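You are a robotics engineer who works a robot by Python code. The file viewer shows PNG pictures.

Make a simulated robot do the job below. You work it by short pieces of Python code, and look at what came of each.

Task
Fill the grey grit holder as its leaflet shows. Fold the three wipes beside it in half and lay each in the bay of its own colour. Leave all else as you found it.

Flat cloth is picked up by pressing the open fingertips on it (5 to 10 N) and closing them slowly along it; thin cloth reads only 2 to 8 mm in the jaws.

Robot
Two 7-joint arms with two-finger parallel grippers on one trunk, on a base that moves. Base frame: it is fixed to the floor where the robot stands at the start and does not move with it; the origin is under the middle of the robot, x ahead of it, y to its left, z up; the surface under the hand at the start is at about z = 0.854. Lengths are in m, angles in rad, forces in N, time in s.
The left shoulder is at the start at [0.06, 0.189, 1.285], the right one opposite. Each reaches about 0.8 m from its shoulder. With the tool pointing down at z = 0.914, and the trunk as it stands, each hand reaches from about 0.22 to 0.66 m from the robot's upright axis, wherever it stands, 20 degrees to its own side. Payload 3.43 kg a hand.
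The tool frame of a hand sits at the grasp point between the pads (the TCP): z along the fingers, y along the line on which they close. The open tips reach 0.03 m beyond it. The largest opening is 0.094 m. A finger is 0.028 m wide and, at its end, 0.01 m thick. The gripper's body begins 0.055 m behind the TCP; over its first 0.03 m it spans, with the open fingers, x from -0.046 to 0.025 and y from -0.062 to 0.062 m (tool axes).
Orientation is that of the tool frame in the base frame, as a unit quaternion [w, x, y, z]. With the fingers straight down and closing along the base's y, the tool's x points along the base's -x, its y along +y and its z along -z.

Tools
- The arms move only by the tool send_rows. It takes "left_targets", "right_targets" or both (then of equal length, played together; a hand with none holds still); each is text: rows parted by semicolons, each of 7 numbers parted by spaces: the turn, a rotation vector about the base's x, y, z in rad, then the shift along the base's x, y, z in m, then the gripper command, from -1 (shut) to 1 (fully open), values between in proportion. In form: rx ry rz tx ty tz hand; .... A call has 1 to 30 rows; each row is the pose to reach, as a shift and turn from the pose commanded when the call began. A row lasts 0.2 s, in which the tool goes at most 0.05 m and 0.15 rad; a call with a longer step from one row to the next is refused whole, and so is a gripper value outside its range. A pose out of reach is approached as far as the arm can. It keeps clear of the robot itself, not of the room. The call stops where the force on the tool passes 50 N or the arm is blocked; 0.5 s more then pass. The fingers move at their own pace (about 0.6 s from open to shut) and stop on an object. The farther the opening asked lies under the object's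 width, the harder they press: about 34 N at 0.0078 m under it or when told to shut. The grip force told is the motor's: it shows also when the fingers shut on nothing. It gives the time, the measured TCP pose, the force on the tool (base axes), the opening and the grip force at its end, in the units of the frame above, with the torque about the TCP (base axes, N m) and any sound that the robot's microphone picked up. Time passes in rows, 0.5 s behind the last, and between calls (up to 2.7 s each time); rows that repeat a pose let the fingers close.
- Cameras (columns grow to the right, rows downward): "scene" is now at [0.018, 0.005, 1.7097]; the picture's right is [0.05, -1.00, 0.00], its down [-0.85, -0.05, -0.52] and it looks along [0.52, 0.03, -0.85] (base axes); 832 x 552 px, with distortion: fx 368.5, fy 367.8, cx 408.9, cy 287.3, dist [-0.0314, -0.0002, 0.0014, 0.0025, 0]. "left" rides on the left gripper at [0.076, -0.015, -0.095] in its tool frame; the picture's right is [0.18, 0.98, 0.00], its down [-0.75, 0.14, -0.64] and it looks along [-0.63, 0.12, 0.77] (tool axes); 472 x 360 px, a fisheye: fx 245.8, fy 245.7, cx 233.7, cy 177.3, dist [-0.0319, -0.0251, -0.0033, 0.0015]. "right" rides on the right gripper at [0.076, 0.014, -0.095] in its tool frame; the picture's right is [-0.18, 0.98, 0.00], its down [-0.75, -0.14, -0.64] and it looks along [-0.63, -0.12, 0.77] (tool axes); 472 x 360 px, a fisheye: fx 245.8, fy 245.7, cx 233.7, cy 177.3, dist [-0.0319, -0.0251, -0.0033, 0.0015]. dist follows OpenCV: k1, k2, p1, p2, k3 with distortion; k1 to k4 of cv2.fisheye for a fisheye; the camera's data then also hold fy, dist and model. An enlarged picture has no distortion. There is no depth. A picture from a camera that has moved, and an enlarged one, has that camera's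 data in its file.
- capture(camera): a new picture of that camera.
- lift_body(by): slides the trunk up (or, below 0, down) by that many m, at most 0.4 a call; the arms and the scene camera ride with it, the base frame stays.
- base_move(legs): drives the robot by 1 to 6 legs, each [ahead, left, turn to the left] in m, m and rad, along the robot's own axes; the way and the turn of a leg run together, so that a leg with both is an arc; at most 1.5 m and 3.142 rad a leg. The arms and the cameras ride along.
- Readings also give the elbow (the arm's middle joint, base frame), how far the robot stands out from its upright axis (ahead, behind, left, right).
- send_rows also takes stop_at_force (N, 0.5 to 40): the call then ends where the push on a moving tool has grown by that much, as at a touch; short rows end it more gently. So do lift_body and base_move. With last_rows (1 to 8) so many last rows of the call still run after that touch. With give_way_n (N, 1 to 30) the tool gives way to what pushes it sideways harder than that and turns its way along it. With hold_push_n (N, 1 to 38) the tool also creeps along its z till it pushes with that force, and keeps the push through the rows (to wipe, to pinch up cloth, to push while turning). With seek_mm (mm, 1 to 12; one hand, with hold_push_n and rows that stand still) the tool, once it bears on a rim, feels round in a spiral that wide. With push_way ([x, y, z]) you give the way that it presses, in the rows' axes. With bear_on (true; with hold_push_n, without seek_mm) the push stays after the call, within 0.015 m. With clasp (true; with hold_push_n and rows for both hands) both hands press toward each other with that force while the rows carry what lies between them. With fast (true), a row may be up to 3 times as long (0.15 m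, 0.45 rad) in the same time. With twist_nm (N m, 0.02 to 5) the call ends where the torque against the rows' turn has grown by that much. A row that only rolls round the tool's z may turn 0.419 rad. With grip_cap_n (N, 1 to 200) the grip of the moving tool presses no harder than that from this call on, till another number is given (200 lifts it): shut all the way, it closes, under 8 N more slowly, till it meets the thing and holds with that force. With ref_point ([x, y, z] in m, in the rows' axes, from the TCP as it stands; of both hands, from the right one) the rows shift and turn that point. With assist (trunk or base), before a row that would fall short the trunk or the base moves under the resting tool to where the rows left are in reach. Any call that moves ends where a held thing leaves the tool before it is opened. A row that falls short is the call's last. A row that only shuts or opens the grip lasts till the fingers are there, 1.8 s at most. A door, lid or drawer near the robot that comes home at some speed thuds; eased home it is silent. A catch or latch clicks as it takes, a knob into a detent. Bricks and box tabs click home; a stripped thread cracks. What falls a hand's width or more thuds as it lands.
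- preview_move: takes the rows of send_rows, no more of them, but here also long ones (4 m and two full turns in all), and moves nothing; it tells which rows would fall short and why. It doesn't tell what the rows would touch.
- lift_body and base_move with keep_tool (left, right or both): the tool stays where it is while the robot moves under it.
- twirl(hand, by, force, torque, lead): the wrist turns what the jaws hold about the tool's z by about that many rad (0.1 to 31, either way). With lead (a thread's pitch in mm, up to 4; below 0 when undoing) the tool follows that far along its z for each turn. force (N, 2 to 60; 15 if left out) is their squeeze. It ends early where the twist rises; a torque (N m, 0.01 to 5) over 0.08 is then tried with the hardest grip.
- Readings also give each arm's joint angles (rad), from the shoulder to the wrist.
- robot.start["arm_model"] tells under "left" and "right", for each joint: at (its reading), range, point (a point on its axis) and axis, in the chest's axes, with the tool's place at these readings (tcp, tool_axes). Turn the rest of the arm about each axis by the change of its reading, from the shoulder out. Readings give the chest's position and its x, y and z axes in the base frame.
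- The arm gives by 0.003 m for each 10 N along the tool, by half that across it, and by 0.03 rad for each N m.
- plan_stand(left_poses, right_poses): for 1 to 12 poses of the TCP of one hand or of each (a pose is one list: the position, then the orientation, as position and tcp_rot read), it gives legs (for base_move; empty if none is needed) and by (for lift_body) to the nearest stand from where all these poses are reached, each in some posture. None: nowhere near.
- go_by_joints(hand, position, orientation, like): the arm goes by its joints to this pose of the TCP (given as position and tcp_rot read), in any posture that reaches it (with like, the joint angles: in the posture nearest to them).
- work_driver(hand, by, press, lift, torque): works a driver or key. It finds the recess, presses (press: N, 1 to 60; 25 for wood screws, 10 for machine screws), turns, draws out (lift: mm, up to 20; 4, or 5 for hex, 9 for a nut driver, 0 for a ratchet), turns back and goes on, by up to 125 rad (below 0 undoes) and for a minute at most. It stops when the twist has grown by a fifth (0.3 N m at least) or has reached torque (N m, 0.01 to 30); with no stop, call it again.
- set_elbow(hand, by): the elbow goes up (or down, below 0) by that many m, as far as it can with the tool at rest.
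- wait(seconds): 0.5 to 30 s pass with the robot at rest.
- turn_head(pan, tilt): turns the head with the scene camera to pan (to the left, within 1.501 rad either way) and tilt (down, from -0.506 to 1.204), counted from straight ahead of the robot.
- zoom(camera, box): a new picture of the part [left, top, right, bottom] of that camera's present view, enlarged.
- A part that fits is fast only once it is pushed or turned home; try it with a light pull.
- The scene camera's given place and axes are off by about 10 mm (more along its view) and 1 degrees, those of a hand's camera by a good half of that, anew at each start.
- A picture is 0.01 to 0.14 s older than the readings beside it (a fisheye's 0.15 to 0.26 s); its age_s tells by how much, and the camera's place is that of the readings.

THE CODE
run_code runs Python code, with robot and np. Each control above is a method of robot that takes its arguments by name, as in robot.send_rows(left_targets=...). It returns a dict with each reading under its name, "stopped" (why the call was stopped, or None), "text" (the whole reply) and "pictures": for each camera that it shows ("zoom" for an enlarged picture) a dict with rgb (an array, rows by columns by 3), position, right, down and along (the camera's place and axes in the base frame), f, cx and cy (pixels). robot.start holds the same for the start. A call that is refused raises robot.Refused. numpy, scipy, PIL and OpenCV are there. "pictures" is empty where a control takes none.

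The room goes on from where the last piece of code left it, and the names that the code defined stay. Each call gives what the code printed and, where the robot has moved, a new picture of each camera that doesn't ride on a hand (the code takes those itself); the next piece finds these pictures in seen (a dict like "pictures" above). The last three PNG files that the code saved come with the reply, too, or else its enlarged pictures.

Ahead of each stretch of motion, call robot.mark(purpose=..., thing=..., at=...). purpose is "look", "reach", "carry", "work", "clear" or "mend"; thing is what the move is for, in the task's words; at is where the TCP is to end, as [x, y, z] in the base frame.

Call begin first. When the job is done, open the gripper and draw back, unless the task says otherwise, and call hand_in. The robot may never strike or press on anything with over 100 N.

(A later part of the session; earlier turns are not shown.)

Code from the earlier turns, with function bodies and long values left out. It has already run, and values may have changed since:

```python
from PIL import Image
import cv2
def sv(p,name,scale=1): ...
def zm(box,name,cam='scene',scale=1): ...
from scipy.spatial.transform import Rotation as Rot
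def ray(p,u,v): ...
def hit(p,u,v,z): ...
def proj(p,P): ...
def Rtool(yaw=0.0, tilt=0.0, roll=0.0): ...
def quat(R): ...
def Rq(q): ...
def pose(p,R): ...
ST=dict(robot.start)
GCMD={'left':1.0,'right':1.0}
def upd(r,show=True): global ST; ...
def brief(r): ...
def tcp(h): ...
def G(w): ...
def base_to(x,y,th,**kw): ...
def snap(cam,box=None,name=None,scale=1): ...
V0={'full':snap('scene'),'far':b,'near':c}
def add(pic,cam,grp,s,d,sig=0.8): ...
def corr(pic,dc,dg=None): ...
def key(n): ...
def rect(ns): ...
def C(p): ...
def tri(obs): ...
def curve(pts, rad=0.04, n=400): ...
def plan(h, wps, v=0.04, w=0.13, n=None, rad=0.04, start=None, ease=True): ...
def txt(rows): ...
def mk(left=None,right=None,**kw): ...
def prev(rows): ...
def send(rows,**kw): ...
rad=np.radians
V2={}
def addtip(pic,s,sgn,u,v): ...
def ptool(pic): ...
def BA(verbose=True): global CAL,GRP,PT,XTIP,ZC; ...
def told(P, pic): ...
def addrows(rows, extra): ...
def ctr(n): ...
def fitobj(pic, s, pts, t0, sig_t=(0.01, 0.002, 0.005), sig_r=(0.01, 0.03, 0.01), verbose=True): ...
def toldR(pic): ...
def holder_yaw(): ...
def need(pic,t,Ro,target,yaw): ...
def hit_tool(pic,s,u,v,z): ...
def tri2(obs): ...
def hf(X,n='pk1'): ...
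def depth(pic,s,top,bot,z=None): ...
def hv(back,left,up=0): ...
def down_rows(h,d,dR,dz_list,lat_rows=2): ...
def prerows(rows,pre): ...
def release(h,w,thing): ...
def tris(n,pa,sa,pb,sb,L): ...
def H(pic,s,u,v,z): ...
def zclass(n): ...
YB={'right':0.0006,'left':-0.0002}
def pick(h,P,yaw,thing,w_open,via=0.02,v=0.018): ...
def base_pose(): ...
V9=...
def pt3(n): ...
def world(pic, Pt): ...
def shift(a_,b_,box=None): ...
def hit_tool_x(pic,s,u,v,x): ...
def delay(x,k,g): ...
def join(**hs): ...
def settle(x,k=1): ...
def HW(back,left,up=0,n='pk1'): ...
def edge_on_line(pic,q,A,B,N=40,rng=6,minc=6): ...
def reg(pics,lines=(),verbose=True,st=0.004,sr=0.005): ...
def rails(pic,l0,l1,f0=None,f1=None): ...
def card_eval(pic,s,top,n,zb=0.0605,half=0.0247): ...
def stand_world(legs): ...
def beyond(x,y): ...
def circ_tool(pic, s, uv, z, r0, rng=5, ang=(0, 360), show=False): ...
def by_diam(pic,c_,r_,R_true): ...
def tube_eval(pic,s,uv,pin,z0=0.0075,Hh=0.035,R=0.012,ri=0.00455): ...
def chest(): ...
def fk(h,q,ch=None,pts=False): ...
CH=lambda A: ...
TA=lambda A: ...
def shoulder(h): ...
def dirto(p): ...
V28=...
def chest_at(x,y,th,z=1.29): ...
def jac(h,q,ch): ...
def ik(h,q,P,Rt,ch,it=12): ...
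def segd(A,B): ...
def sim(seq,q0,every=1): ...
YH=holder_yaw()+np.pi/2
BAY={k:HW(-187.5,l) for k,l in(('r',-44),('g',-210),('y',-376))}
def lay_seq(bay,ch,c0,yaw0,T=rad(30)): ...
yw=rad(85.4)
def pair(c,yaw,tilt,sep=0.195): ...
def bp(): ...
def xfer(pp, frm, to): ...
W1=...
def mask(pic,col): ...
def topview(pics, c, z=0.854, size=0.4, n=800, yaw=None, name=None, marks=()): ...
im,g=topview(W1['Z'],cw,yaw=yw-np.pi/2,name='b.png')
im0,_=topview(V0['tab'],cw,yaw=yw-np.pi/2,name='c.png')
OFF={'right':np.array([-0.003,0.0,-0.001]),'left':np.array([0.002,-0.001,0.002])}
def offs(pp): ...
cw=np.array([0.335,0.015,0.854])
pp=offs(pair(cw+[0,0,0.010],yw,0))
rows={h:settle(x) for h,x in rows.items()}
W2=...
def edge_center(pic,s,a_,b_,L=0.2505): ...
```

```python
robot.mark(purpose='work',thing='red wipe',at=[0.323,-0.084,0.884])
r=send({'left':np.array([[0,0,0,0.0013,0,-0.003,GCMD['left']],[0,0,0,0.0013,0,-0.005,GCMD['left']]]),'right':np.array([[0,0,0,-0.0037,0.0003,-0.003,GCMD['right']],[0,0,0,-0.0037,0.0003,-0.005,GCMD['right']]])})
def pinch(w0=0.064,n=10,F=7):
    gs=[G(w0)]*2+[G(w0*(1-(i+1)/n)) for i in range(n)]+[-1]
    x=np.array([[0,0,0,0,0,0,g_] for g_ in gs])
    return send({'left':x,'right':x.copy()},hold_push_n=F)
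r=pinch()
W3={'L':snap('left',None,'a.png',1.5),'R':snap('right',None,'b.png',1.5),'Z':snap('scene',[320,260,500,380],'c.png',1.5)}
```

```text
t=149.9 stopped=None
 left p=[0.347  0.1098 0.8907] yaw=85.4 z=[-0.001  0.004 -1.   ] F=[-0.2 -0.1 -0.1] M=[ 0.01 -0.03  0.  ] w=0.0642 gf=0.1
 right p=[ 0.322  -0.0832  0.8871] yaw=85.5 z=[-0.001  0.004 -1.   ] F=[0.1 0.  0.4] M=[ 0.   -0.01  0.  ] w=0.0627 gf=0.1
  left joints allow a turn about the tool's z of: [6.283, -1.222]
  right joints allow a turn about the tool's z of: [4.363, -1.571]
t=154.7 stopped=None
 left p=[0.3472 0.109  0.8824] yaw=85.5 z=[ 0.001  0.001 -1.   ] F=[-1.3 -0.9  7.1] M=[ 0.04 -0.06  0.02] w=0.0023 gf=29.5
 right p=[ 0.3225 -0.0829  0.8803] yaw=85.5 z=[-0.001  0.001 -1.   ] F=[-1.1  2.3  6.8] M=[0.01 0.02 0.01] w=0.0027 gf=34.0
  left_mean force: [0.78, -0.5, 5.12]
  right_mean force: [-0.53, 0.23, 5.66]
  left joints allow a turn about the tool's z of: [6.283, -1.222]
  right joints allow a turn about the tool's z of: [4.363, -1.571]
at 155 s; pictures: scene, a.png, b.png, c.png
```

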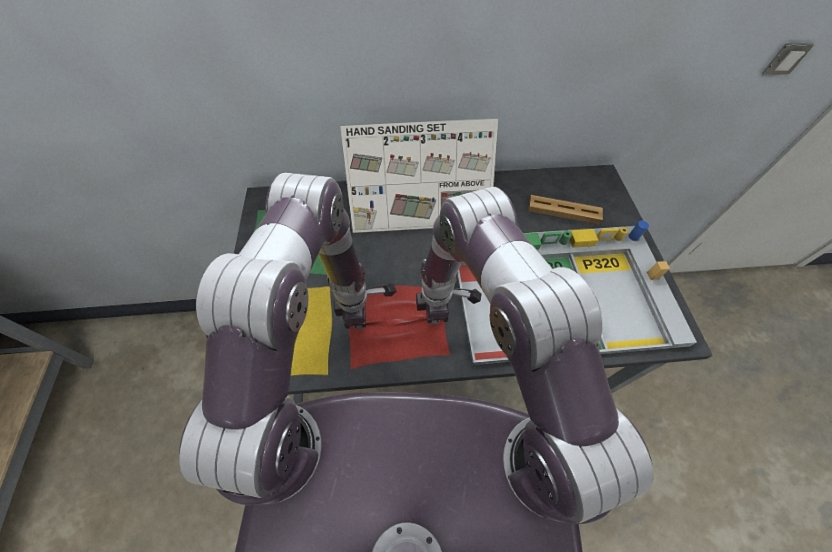

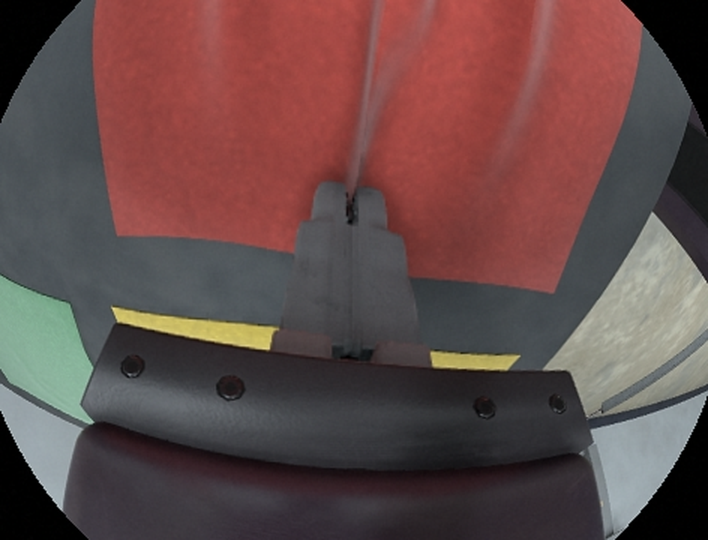

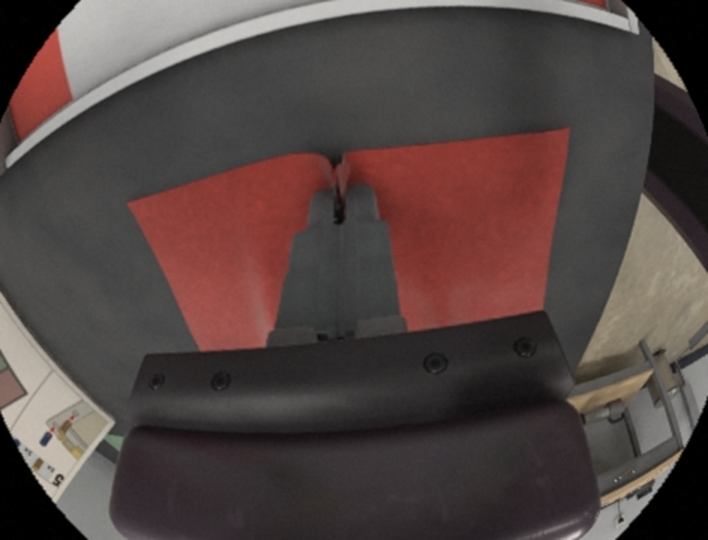

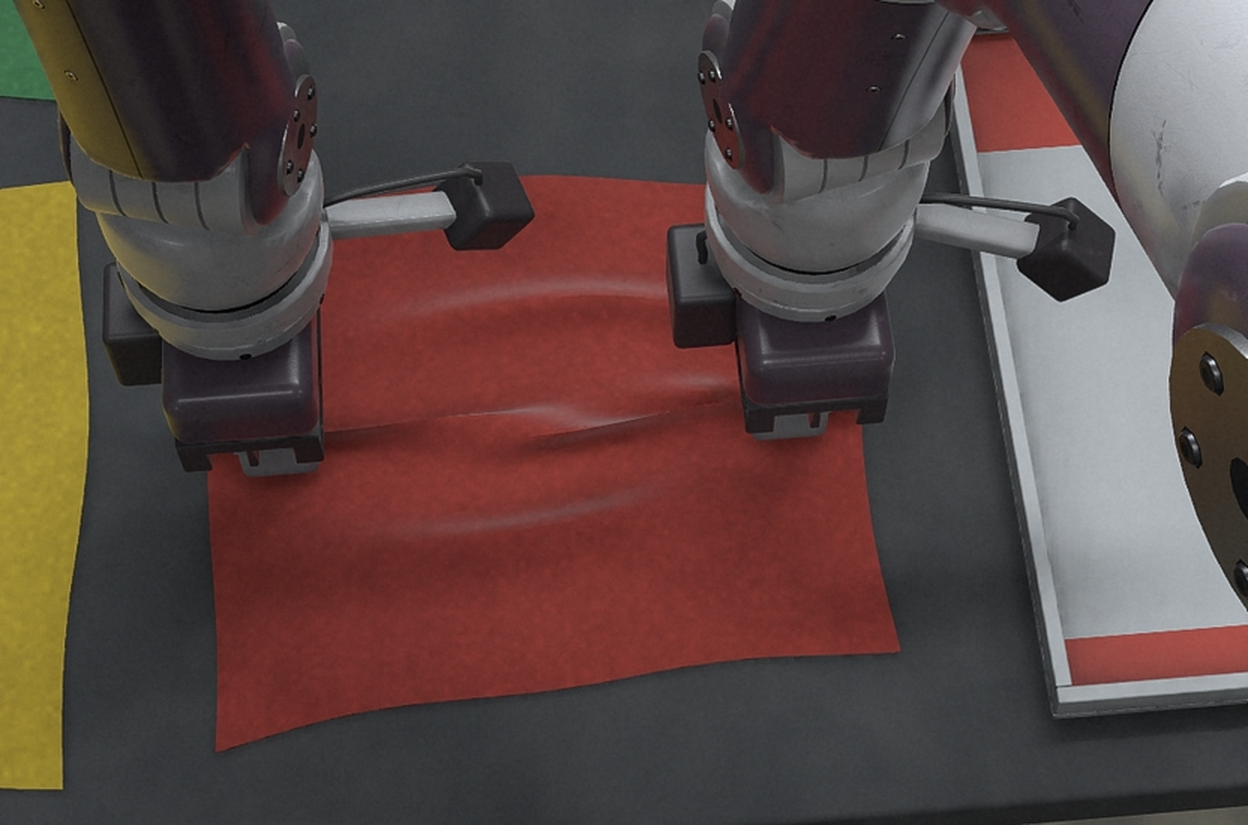

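```python
for pic,L in((W3['L'],[(117,236),(555,293)]),(W3['R'],[(127,204),(570,128)])):
    print(pic['cam'],[(hit_tool(pic,1.5,*uv,0.029)*1000).round(1) for uv in L])
p=snap('left',[190,60,290,160],'a.png',1.5); p=snap('right',[180,75,270,165],'b.png',1.5)
```

```text
left [array([ -27.9, -109.3,   29. ]), array([-25.3, 114. ,  29. ])]
right [array([  29.9, -103.3,   29. ]), array([ 30.2, 100. ,  29. ])]
at 155 s; pictures: a.png, b.png
```

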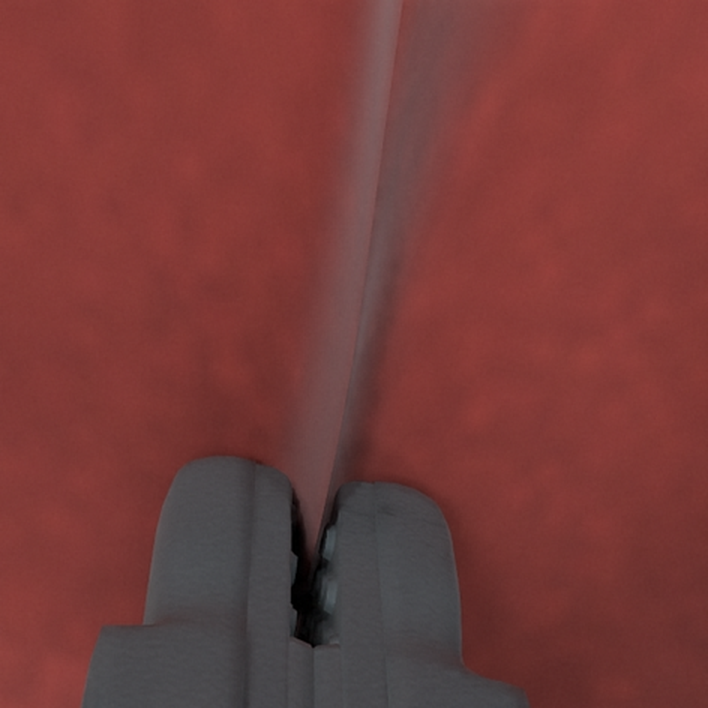

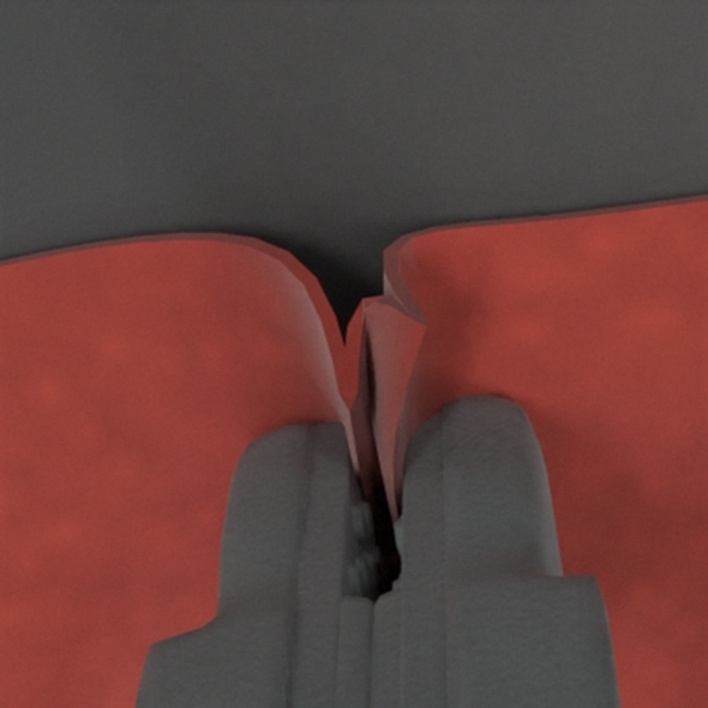

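```python
def lift_both(dz=0.15,v=0.025):
    pl,_=tcp('left'); pr,_=tcp('right')
    rows=mk(left=[(pl+[0,0,dz],None,None)],right=[(pr+[0,0,dz],None,None)],v=v)
    return send(rows)
robot.mark(purpose='work',thing='red wipe',at=[0.322,-0.083,1.03])
r=lift_both()
W4={'L':snap('left',None,'a.png',1.5),'R':snap('right',None,'b.png',1.5),'Z':snap('scene',[320,250,500,370],'c.png',1.5)}
```

```text
t=156.8 stopped=None
 left p=[0.347  0.1094 1.0305] yaw=85.5 z=[-0.003  0.    -1.   ] F=[ 0.2 -1.4 -0.1] M=[0.   0.02 0.  ] w=0.0023 gf=28.8
 right p=[ 0.3216 -0.0829  1.0274] yaw=85.5 z=[-0.004  0.002 -1.   ] F=[0.1 0.9 0.3] M=[ 0.08 -0.02  0.  ] w=0.0027 gf=33.9
  left joints allow a turn about the tool's z of: [4.712, -1.047]
  right joints allow a turn about the tool's z of: [4.189, -1.571]
at 157 s; pictures: scene, a.png, b.png, c.png
```

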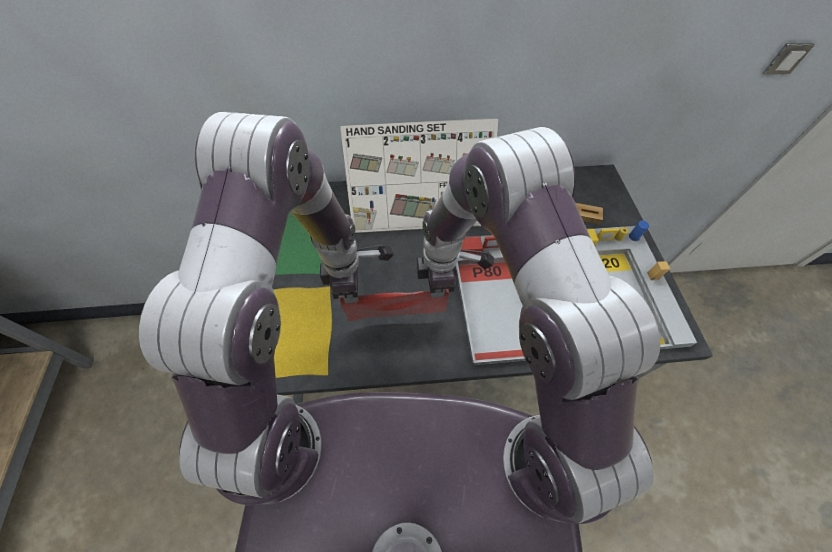

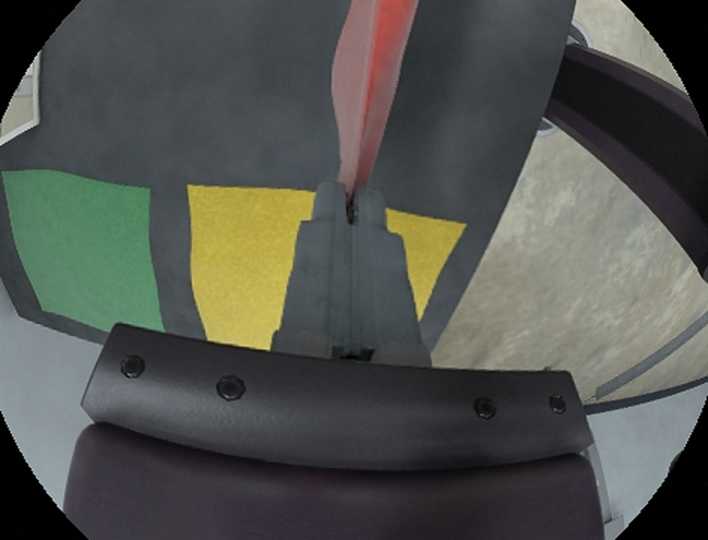

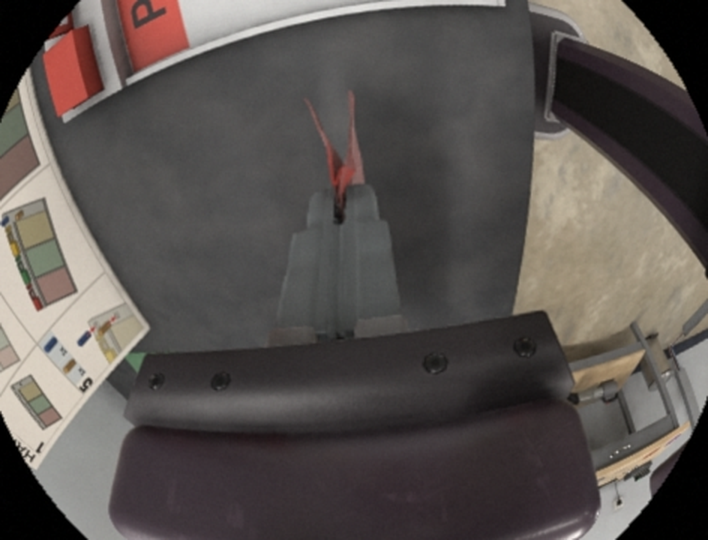

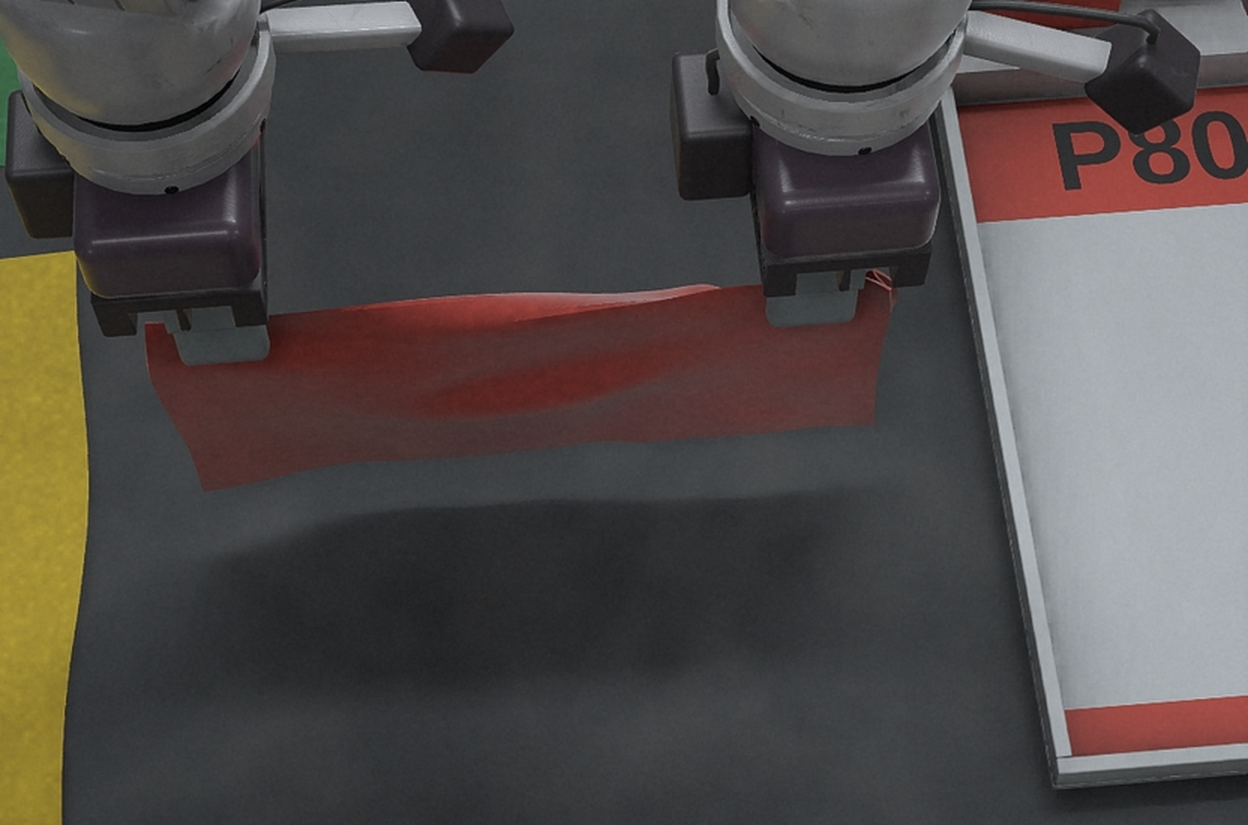

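```python
X,e=tri2([(V2['rail'],1.5,789,537),(V9['rail'],1.5,878,654),(V28['R1'],2,674,225)]); print('floor',X,hf(X).round(1),e)
X,e=tri2([(V2['rail'],1.5,270,414),(V9['rail'],1.5,220,498)]); print('wall',X,hf(X).round(1),e)
X,e=tri2([(V2['rail'],1.5,345,595),(V9['rail'],1.5,279,732)]); print('floor2',X,hf(X).round(1),e)
for u,v in[(748,641),(780,638),(813,661)]: print(hf(H(V2['front'],1.5,u,v,0.872)).round(1))
def bay_stand(k): return (BAY[k][0]-0.33,BAY[k][1]+0.28,rad(-45))
robot.mark(purpose='carry',thing='red wipe',at=[0.27,-0.30,1.03])
r=base_to(*bay_stand('r'))
W5={'L':snap('left',None,'a.png',1.5),'R':snap('right',None,'b.png',1.5)}
```

```text
floor [ 0.3838 -0.6647  0.8546] [ -99.  -453.6  -21.8] 0.00035737862498181076
wall [ 0.4541 -0.5109  0.8709] [ -42.  -294.4   -5.6] 6.25867183906308e-05
floor2 [ 0.3941 -0.5077  0.8683] [-102.1 -296.3   -8.2] 0.00016561150931355595
[-328.  -444.1   -4.5]
[-328.4 -453.    -4.5]
[-334.7 -458.6   -4.5]
t=159.6 stopped=None
 left p=[ 0.3983 -0.1485  1.0298] yaw=52.7 z=[-0.004  0.003 -1.   ] F=[-1.  -1.7 -0.1] M=[-0.04  0.07  0.03] w=0.0023 gf=29.2
 right p=[ 0.273  -0.297   1.0269] yaw=52.8 z=[-0.002  0.004 -1.   ] F=[1.4 1.7 0.3] M=[ 0.04 -0.04  0.04] w=0.0027 gf=33.9
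base [0.0007, 0.0359, -0.785] chest [0.0045, 0.0307, 1.2904]
at 160 s; pictures: scene, a.png, b.png
```

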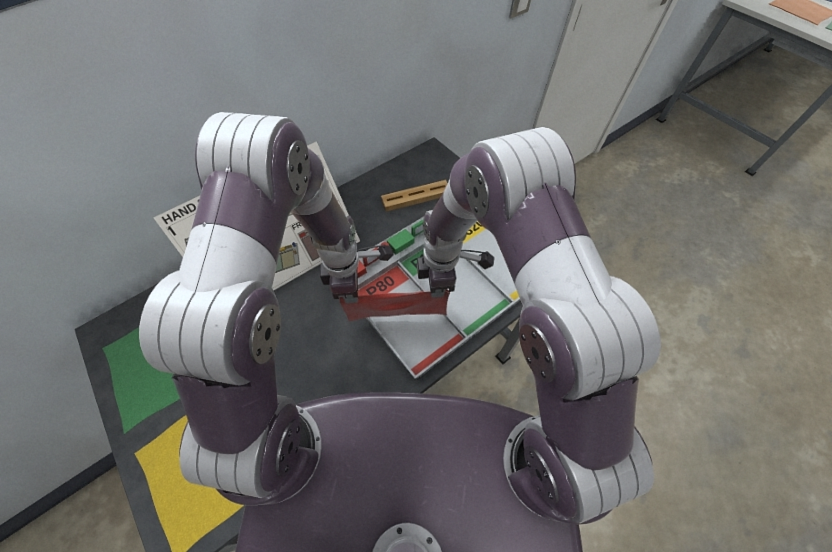

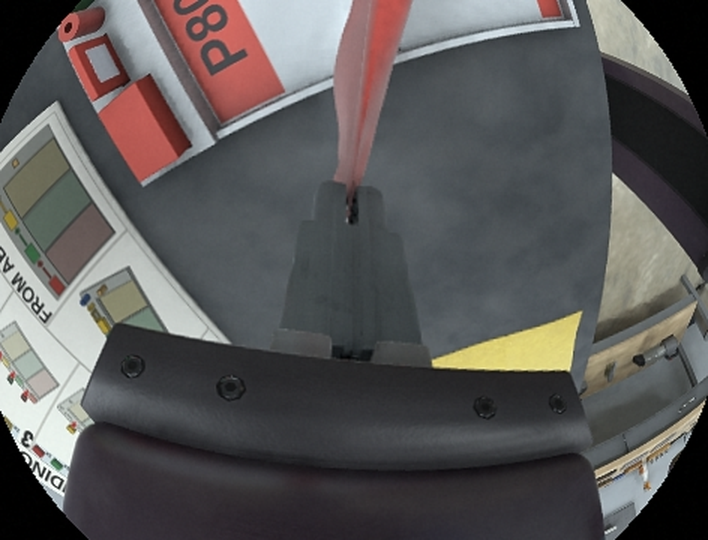

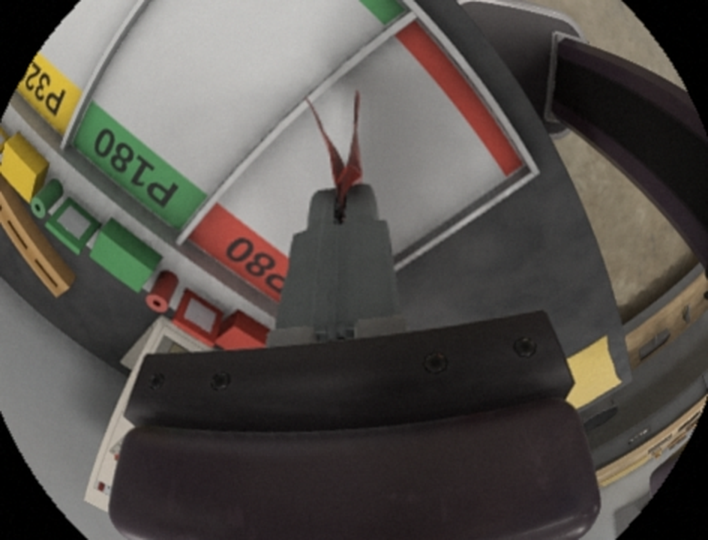

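```python
ZF=0.8558
BAY={k:HW(-185,l) for k,l in(('r',-43),('g',-209),('y',-375))}
for k in BAY: BAY[k][2]=ZF
def cur_pair():
    pl,Rl=tcp('left'); pr,Rr_=tcp('right'); a_=pl+0.03*Rl[:,2]; b_=pr+0.03*Rr_[:,2]; d_=a_-b_
    return (a_+b_)/2,np.arctan2(d_[1],d_[0]),np.linalg.norm(d_[:2])
ZO={'left':0.0005,'right':-0.002}
def pair_rows(states,gs=None,blend=None,start=None,s0=None):
    # states: list of (c,yaw,tilt,sep); the mismatch of the present pose to s0 is faded out over the first rows
    out={}; n=len(states); blend=blend or min(n,6)
    for h in('left','right'):
        p0,R0_=tcp(h) if start is None else start[h]; L=[]
        if s0 is not None:
            pa,Ra=pair(*s0)[h]; dp=p0-pa-[0,0,ZO[h]]; dr=Rot.from_matrix(R0_@Ra.T).as_rotvec()
        else: dp=np.zeros(3); dr=np.zeros(3)
        for i,s in enumerate(states):
            p,R=pair(*s)[h]; f=max(0,1-(i+1)/blend); p=p+[0,0,ZO[h]]+f*dp; R=Rot.from_rotvec(f*dr).as_matrix()@R
            L.append([*Rot.from_matrix(R@R0_.T).as_rotvec(),*(p-p0),GCMD[h] if gs is None else gs[i]])
        out[h]=np.array(L)
    return out
def ease(n): t=np.arange(1,n+1)/n; return 0.5*t+0.5*(3*t*t-2*t**3)
def swing_states(bay,s_,h_,sep,n):
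    c0,y0,s0=cur_pair(); c1=bay+hv(0,s_,h_)
    return [(c0+(c1-c0)*t,y0+(YH-y0)*t,0,s0+(sep-s0)*min(1,3*t)) for t in ease(n)],(c0,y0,0,s0)
def lay_states(bay,pts,sep,T=rad(30),n=14):
    D,_=curve([np.array([a_,b_,0.]) for a_,b_ in pts],rad=15); S=np.concatenate([[0],np.cumsum(np.linalg.norm(np.diff(D,axis=0),axis=1))])
    out=[]
    for t in ease(n):
        s_=np.interp(t*S[-1],S,D[:,0]); h_=np.interp(t*S[-1],S,D[:,1]); out.append((bay+hv(0,s_,h_),YH,T*np.clip((t-0.15)/0.85,0,1),sep))
    return out
print(cur_pair())
sw,s0=swing_states(BAY['r'],-120,135,0.192,10)
LP=[(-120,135),(-98,110),(-55,98),(-5,66),(28,32),(44,13)]
ly=lay_states(BAY['r'],LP,0.192)
rows=pair_rows(sw+ly,s0=s0); prev(rows)
rows=pair_rows(sw+sw[-1:],s0=s0); prev(rows)
```

```text
(array([ 0.3356, -0.2227,  0.9984]), np.float64(0.8700527460313212), np.float64(0.194244703571111))
rows 24 every row is in reach
rows 11 every row is in reach
at 160 s; pictures: scene
```

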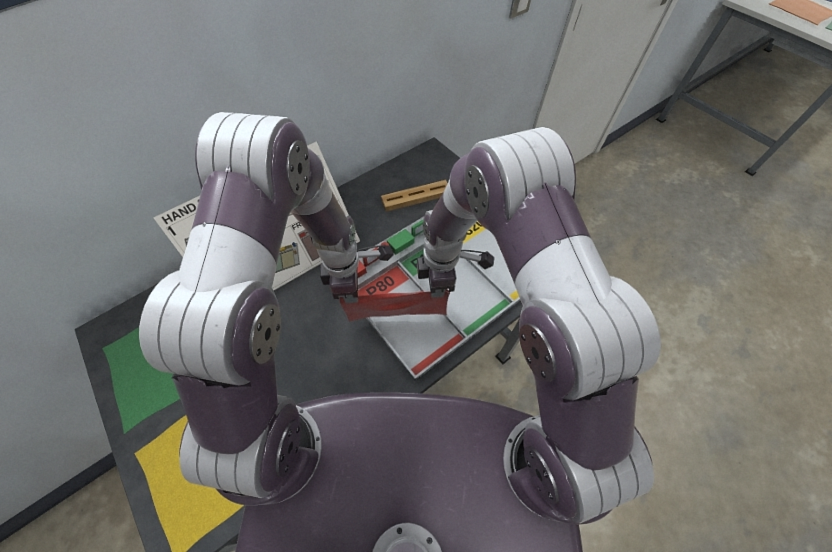

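```python
robot.mark(purpose='carry',thing='red wipe',at=[float(x) for x in pair(*sw[-1])['right'][0]])
r=send(rows); print(ST['left_joint angles'],ST['right_joint angles'],cur_pair())
W6={'L':snap('left',None,'a.png',1.5),'R':snap('right',None,'b.png',1.5),'Z':snap('scene',[340,230,540,390],'c.png',1.3)}
```

```text
t=162.5 stopped=None
 left p=[ 0.417  -0.3761  1.0208] yaw=-4.9 z=[ 0.     0.002 -1.   ] F=[0.  0.2 0.2] M=[-0.02  0.    0.03] w=0.0023 gf=28.2
 right p=[ 0.2265 -0.3599  1.0186] yaw=-4.6 z=[ 0.  0. -1.] F=[-0.1  0.   0.2] M=[-0.03 -0.04  0.04] w=0.0027 gf=33.8
  left joints allow a turn about the tool's z of: [4.014, -1.92]
  right joints allow a turn about the tool's z of: [3.491, -2.443]
[-0.34, 1.206, 0.096, 0.887, -0.002, 0.951, 1.042] [-0.187, 0.62, 0.459, 1.689, 0.0, 0.372, -0.518] (array([ 0.3218, -0.368 ,  0.9897]), np.float64(-0.0845216812062613), np.float64(0.19118507886759695))
at 163 s; pictures: scene, a.png, b.png, c.png
```

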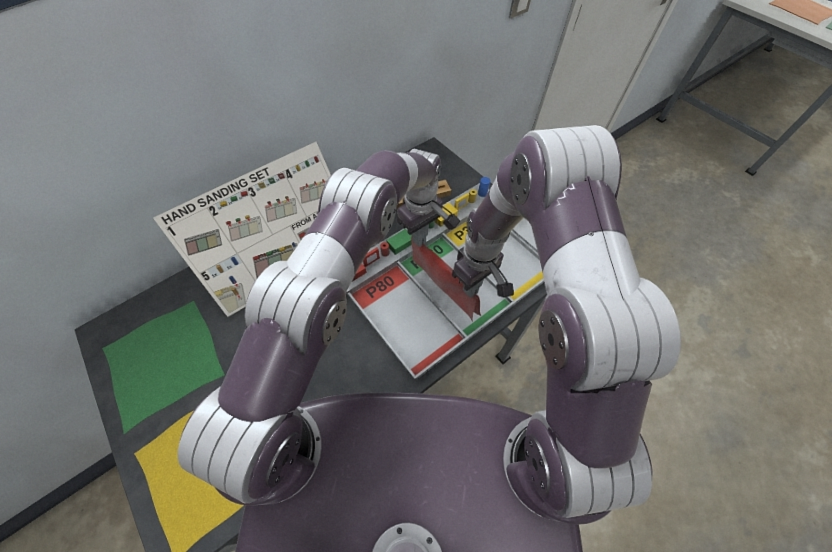

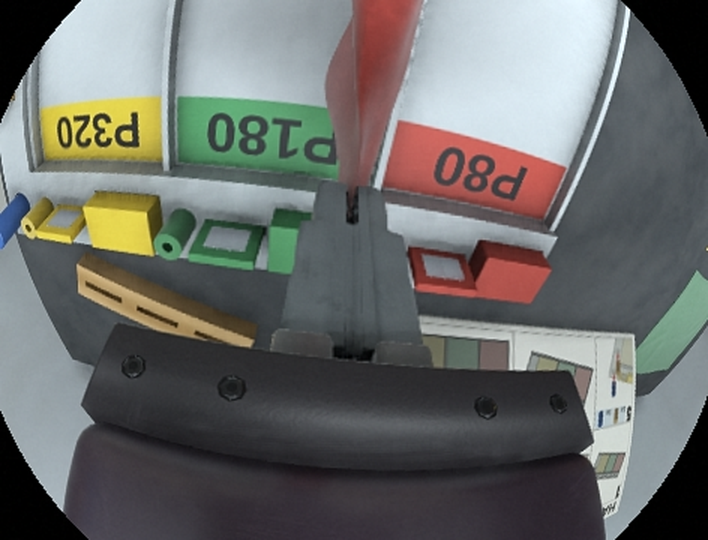

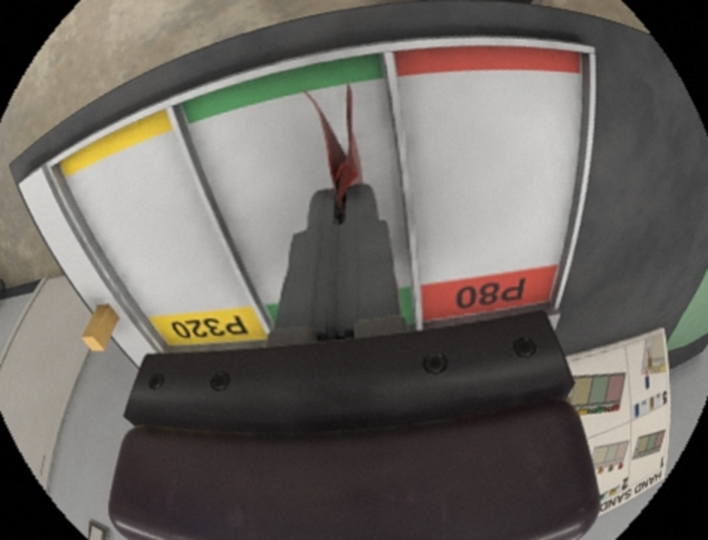

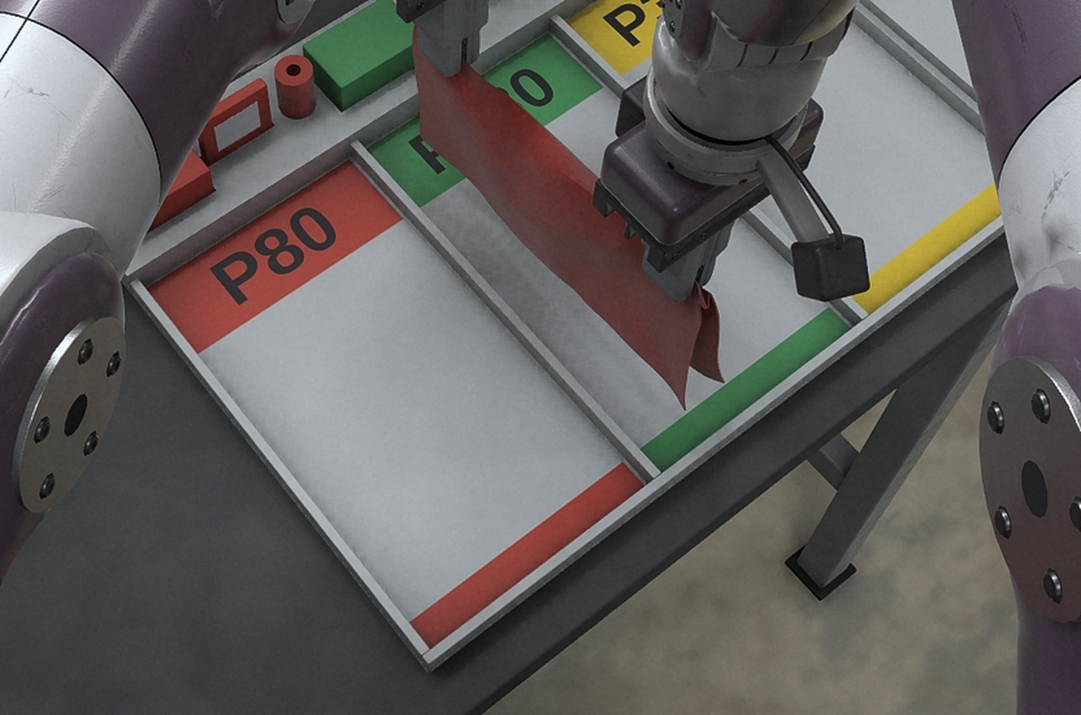

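```python
def hb(X,k): return (hf(X)-hf(BAY[k])).round(0)
for a_,b_ in[((303,91),(724,382)),((349,85),(685,410))]:
    X,e=tri2([(W6['R'],1.5,*a_),(W6['Z'],1.3,*b_)]); print('front corner',hb(X,'r'),round(e*1000,1))
for h in('left','right'):
    p_,R_=tcp(h); print(h,'tips told',hb(p_+0.03*R_[:,2],'r'))
print('holder FL by scene',hb(H(W6['Z'],1.3,430,661,0.871),'r'),'by right',hb(H(W6['R'],1.5,595,47,0.871),'r'))
print('divider back by scene',hb(H(W6['Z'],1.3,356,143,0.871),'r'),'rail_fl by left',hb(H(W6['L'],1.5,557,238,0.8765),'r'),hb(pt3('rail_fl'),'r'))
print('back corner (if h=22)',hb(H(W6['Z'],1.3,421,136,ZF+0.022),'r'))
```

```text
front corner [-132. -141.   42.] 2.4
front corner [-130. -113.   39.] 1.8
left tips told [  95. -120.  135.]
right tips told [ -97. -120.  133.]
holder FL by scene [-148.   83.   15.] by right [-153.   84.   15.]
divider back by scene [142. -84.  15.] rail_fl by left [149.  79.  21.] [145.  85.  21.]
back corner (if h=22) [ 117. -117.   22.]
at 163 s; pictures: none, as the robot has not moved
```

```python
bay=BAY['r']+hv(6,0)
LP=[(-120,135),(-100,106),(-55,92),(-5,62),(28,32),(44,13)]
ly=lay_states(bay,LP,0.192,n=15)
c0,y0,s_=cur_pair()
rows=pair_rows(ly,s0=(BAY['r']+hv(0,-120,135),YH,0,0.192),blend=3)
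robot.mark(purpose='carry',thing='red wipe',at=[float(x) for x in pair(*ly[-1])['right'][0]])
if prev(rows):
    r=send(rows); print(ST['left_joint angles'],ST['right_joint angles'],cur_pair())
    W7={'L':snap('left',None,'a.png',1.5),'R':snap('right',None,'b.png',1.5),'Z':snap('scene',[320,230,520,390],'c.png',1.3)}
```

```text
rows 15 every row is in reach
t=166.9 stopped=None
 left p=[ 0.441  -0.1989  0.895 ] yaw=-4.8 z=[-0.038 -0.501 -0.865] F=[-0.3 -0.4 -0.8] M=[ 0.03 -0.01  0.01] w=0.0023 gf=28.9
 right p=[ 0.2489 -0.1824  0.8926] yaw=-5.4 z=[-0.043 -0.497 -0.867] F=[ 0.  -0.2  0.2] M=[ 0.07 -0.02 -0.02] w=0.0027 gf=34.0
  left joints allow a turn about the tool's z of: [2.443, -4.538]
  right joints allow a turn about the tool's z of: [2.094, -4.538]
[0.101, 0.63, 1.442, 0.698, 1.459, 0.428, -0.778] [-0.967, 0.768, 1.1, 1.033, -0.965, 0.625, 1.178] (array([ 0.3437, -0.2056,  0.8678]), np.float64(-0.08620424719175435), np.float64(0.19294765863119867))
at 167 s; pictures: scene, a.png, b.png, c.png
```

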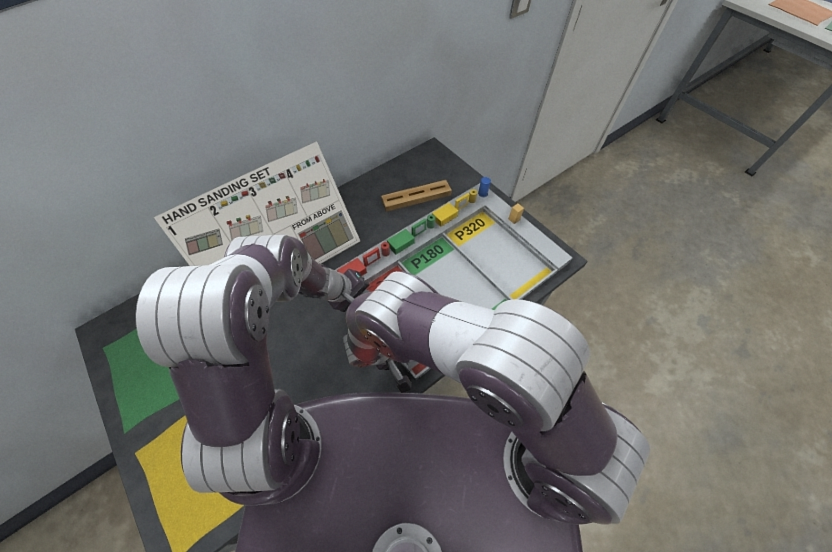

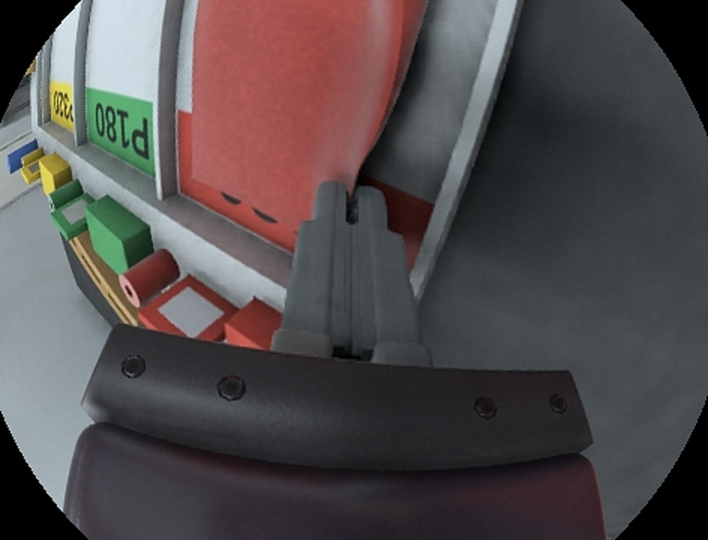

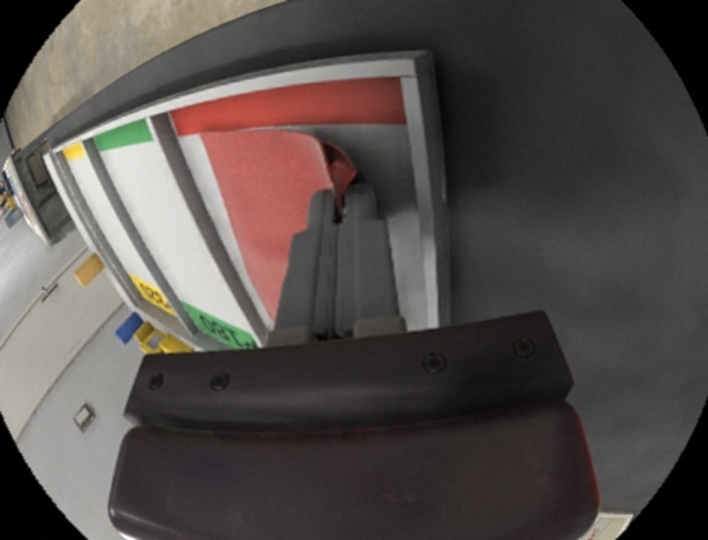

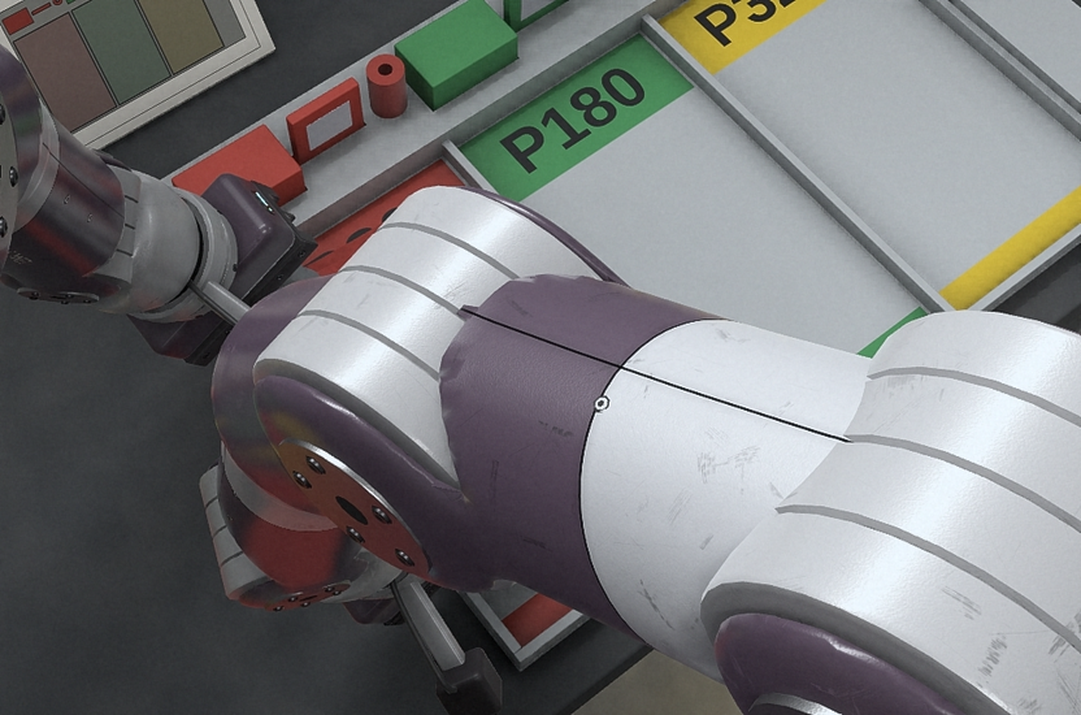

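```python
W7['R2']=snap('right',[105,60,275,190],'a.png',2); W7['L2']=snap('left',[100,30,300,190],'b.png',2)
print('front corner',hb(H(W7['R'],1.5,201,133,ZF+0.002),'r'),'back corner',hb(H(W7['L'],1.5,192,178,ZF+0.002),'r'))
print('wall corner',hb(H(W7['R'],1.5,428,51,0.871),'r'))
```

```text
front corner [-127.  -49.    2.] back corner [134. -70.   2.]
wall corner [-156.   89.   15.]
at 167 s; pictures: a.png, b.png
```

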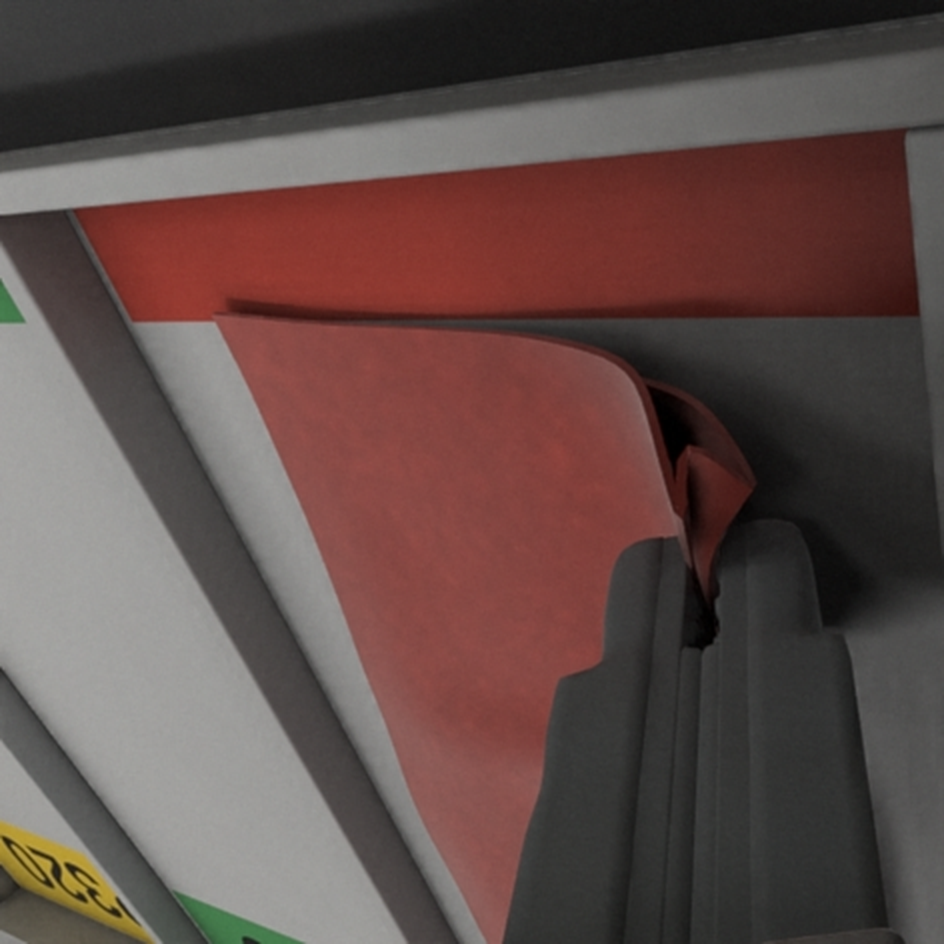

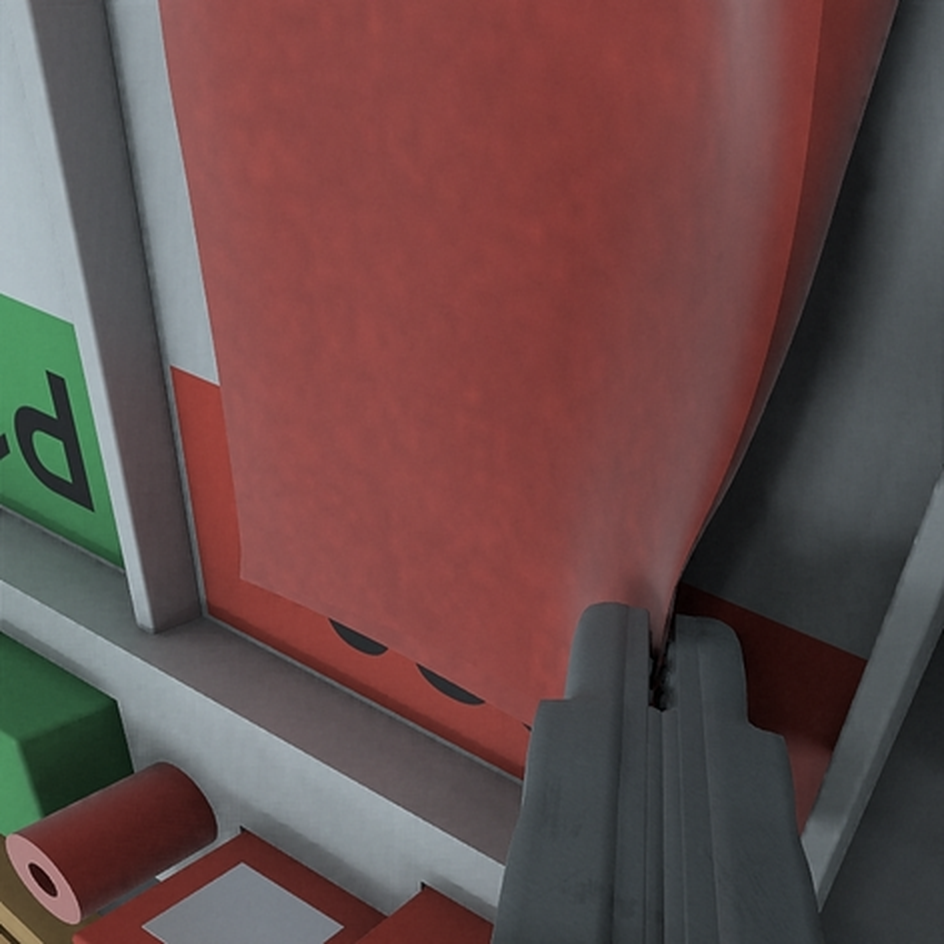

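```python
def letgo(bay,s_,h_,T=rad(30),sep=0.192):
    pts=[(0,0,T,0.018),(7,2.5,T,0.018),(15,7,T,0.018),(24,18,T,0.018),(33,38,T*0.9,0.022),(40,65,T*0.7,0.03),(44,95,T*0.45,0.04),(46,120,T*0.2,0.05),(46,132,0,0.06)]
    st=[(bay+hv(0,s_+a_,h_+b_),YH,t_,sep) for a_,b_,t_,_ in pts]
    rows=pair_rows(st,gs=[G(w_) for *_,w_ in pts],s0=(bay+hv(0,s_,h_),YH,T,sep),blend=200)
    for h in rows: rows[h][0,:6]=0
    return rows
rows=letgo(bay,44,13)
robot.mark(purpose='clear',thing='red wipe',at=[0.25,-0.15,1.03])
if prev(rows):
    r=send(rows); print(ST['left_joint angles'],ST['right_joint angles'])
    W8={'L':snap('left',None,'a.png',2),'R':snap('right',None,'b.png',2),'Z':snap('scene',[320,230,520,390],'c.png',1.3)}
```

```text
rows 9 every row is in reach
t=169.6 stopped=None
 left p=[ 0.443  -0.1679  1.0322] yaw=-4.6 z=[-0.004 -0.006 -1.   ] F=[ 0.  -0.4 -0.6] M=[ 0.05  0.   -0.01] w=0.0597 gf=0.1
 right p=[ 0.2509 -0.1513  1.0291] yaw=-4.9 z=[ 0.004 -0.002 -1.   ] F=[0.  0.2 0.3] M=[-0.04 -0.01  0.  ] w=0.0597 gf=0.0
  left joints allow a turn about the tool's z of: [3.665, -2.269]
  right joints allow a turn about the tool's z of: [2.793, -2.967]
[-0.045, 0.639, 0.389, 1.688, 0.016, 0.422, 0.735] [-0.766, 0.326, 0.813, 1.642, -0.009, 0.354, 0.073]
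at 170 s; pictures: scene, a.png, b.png, c.png
```

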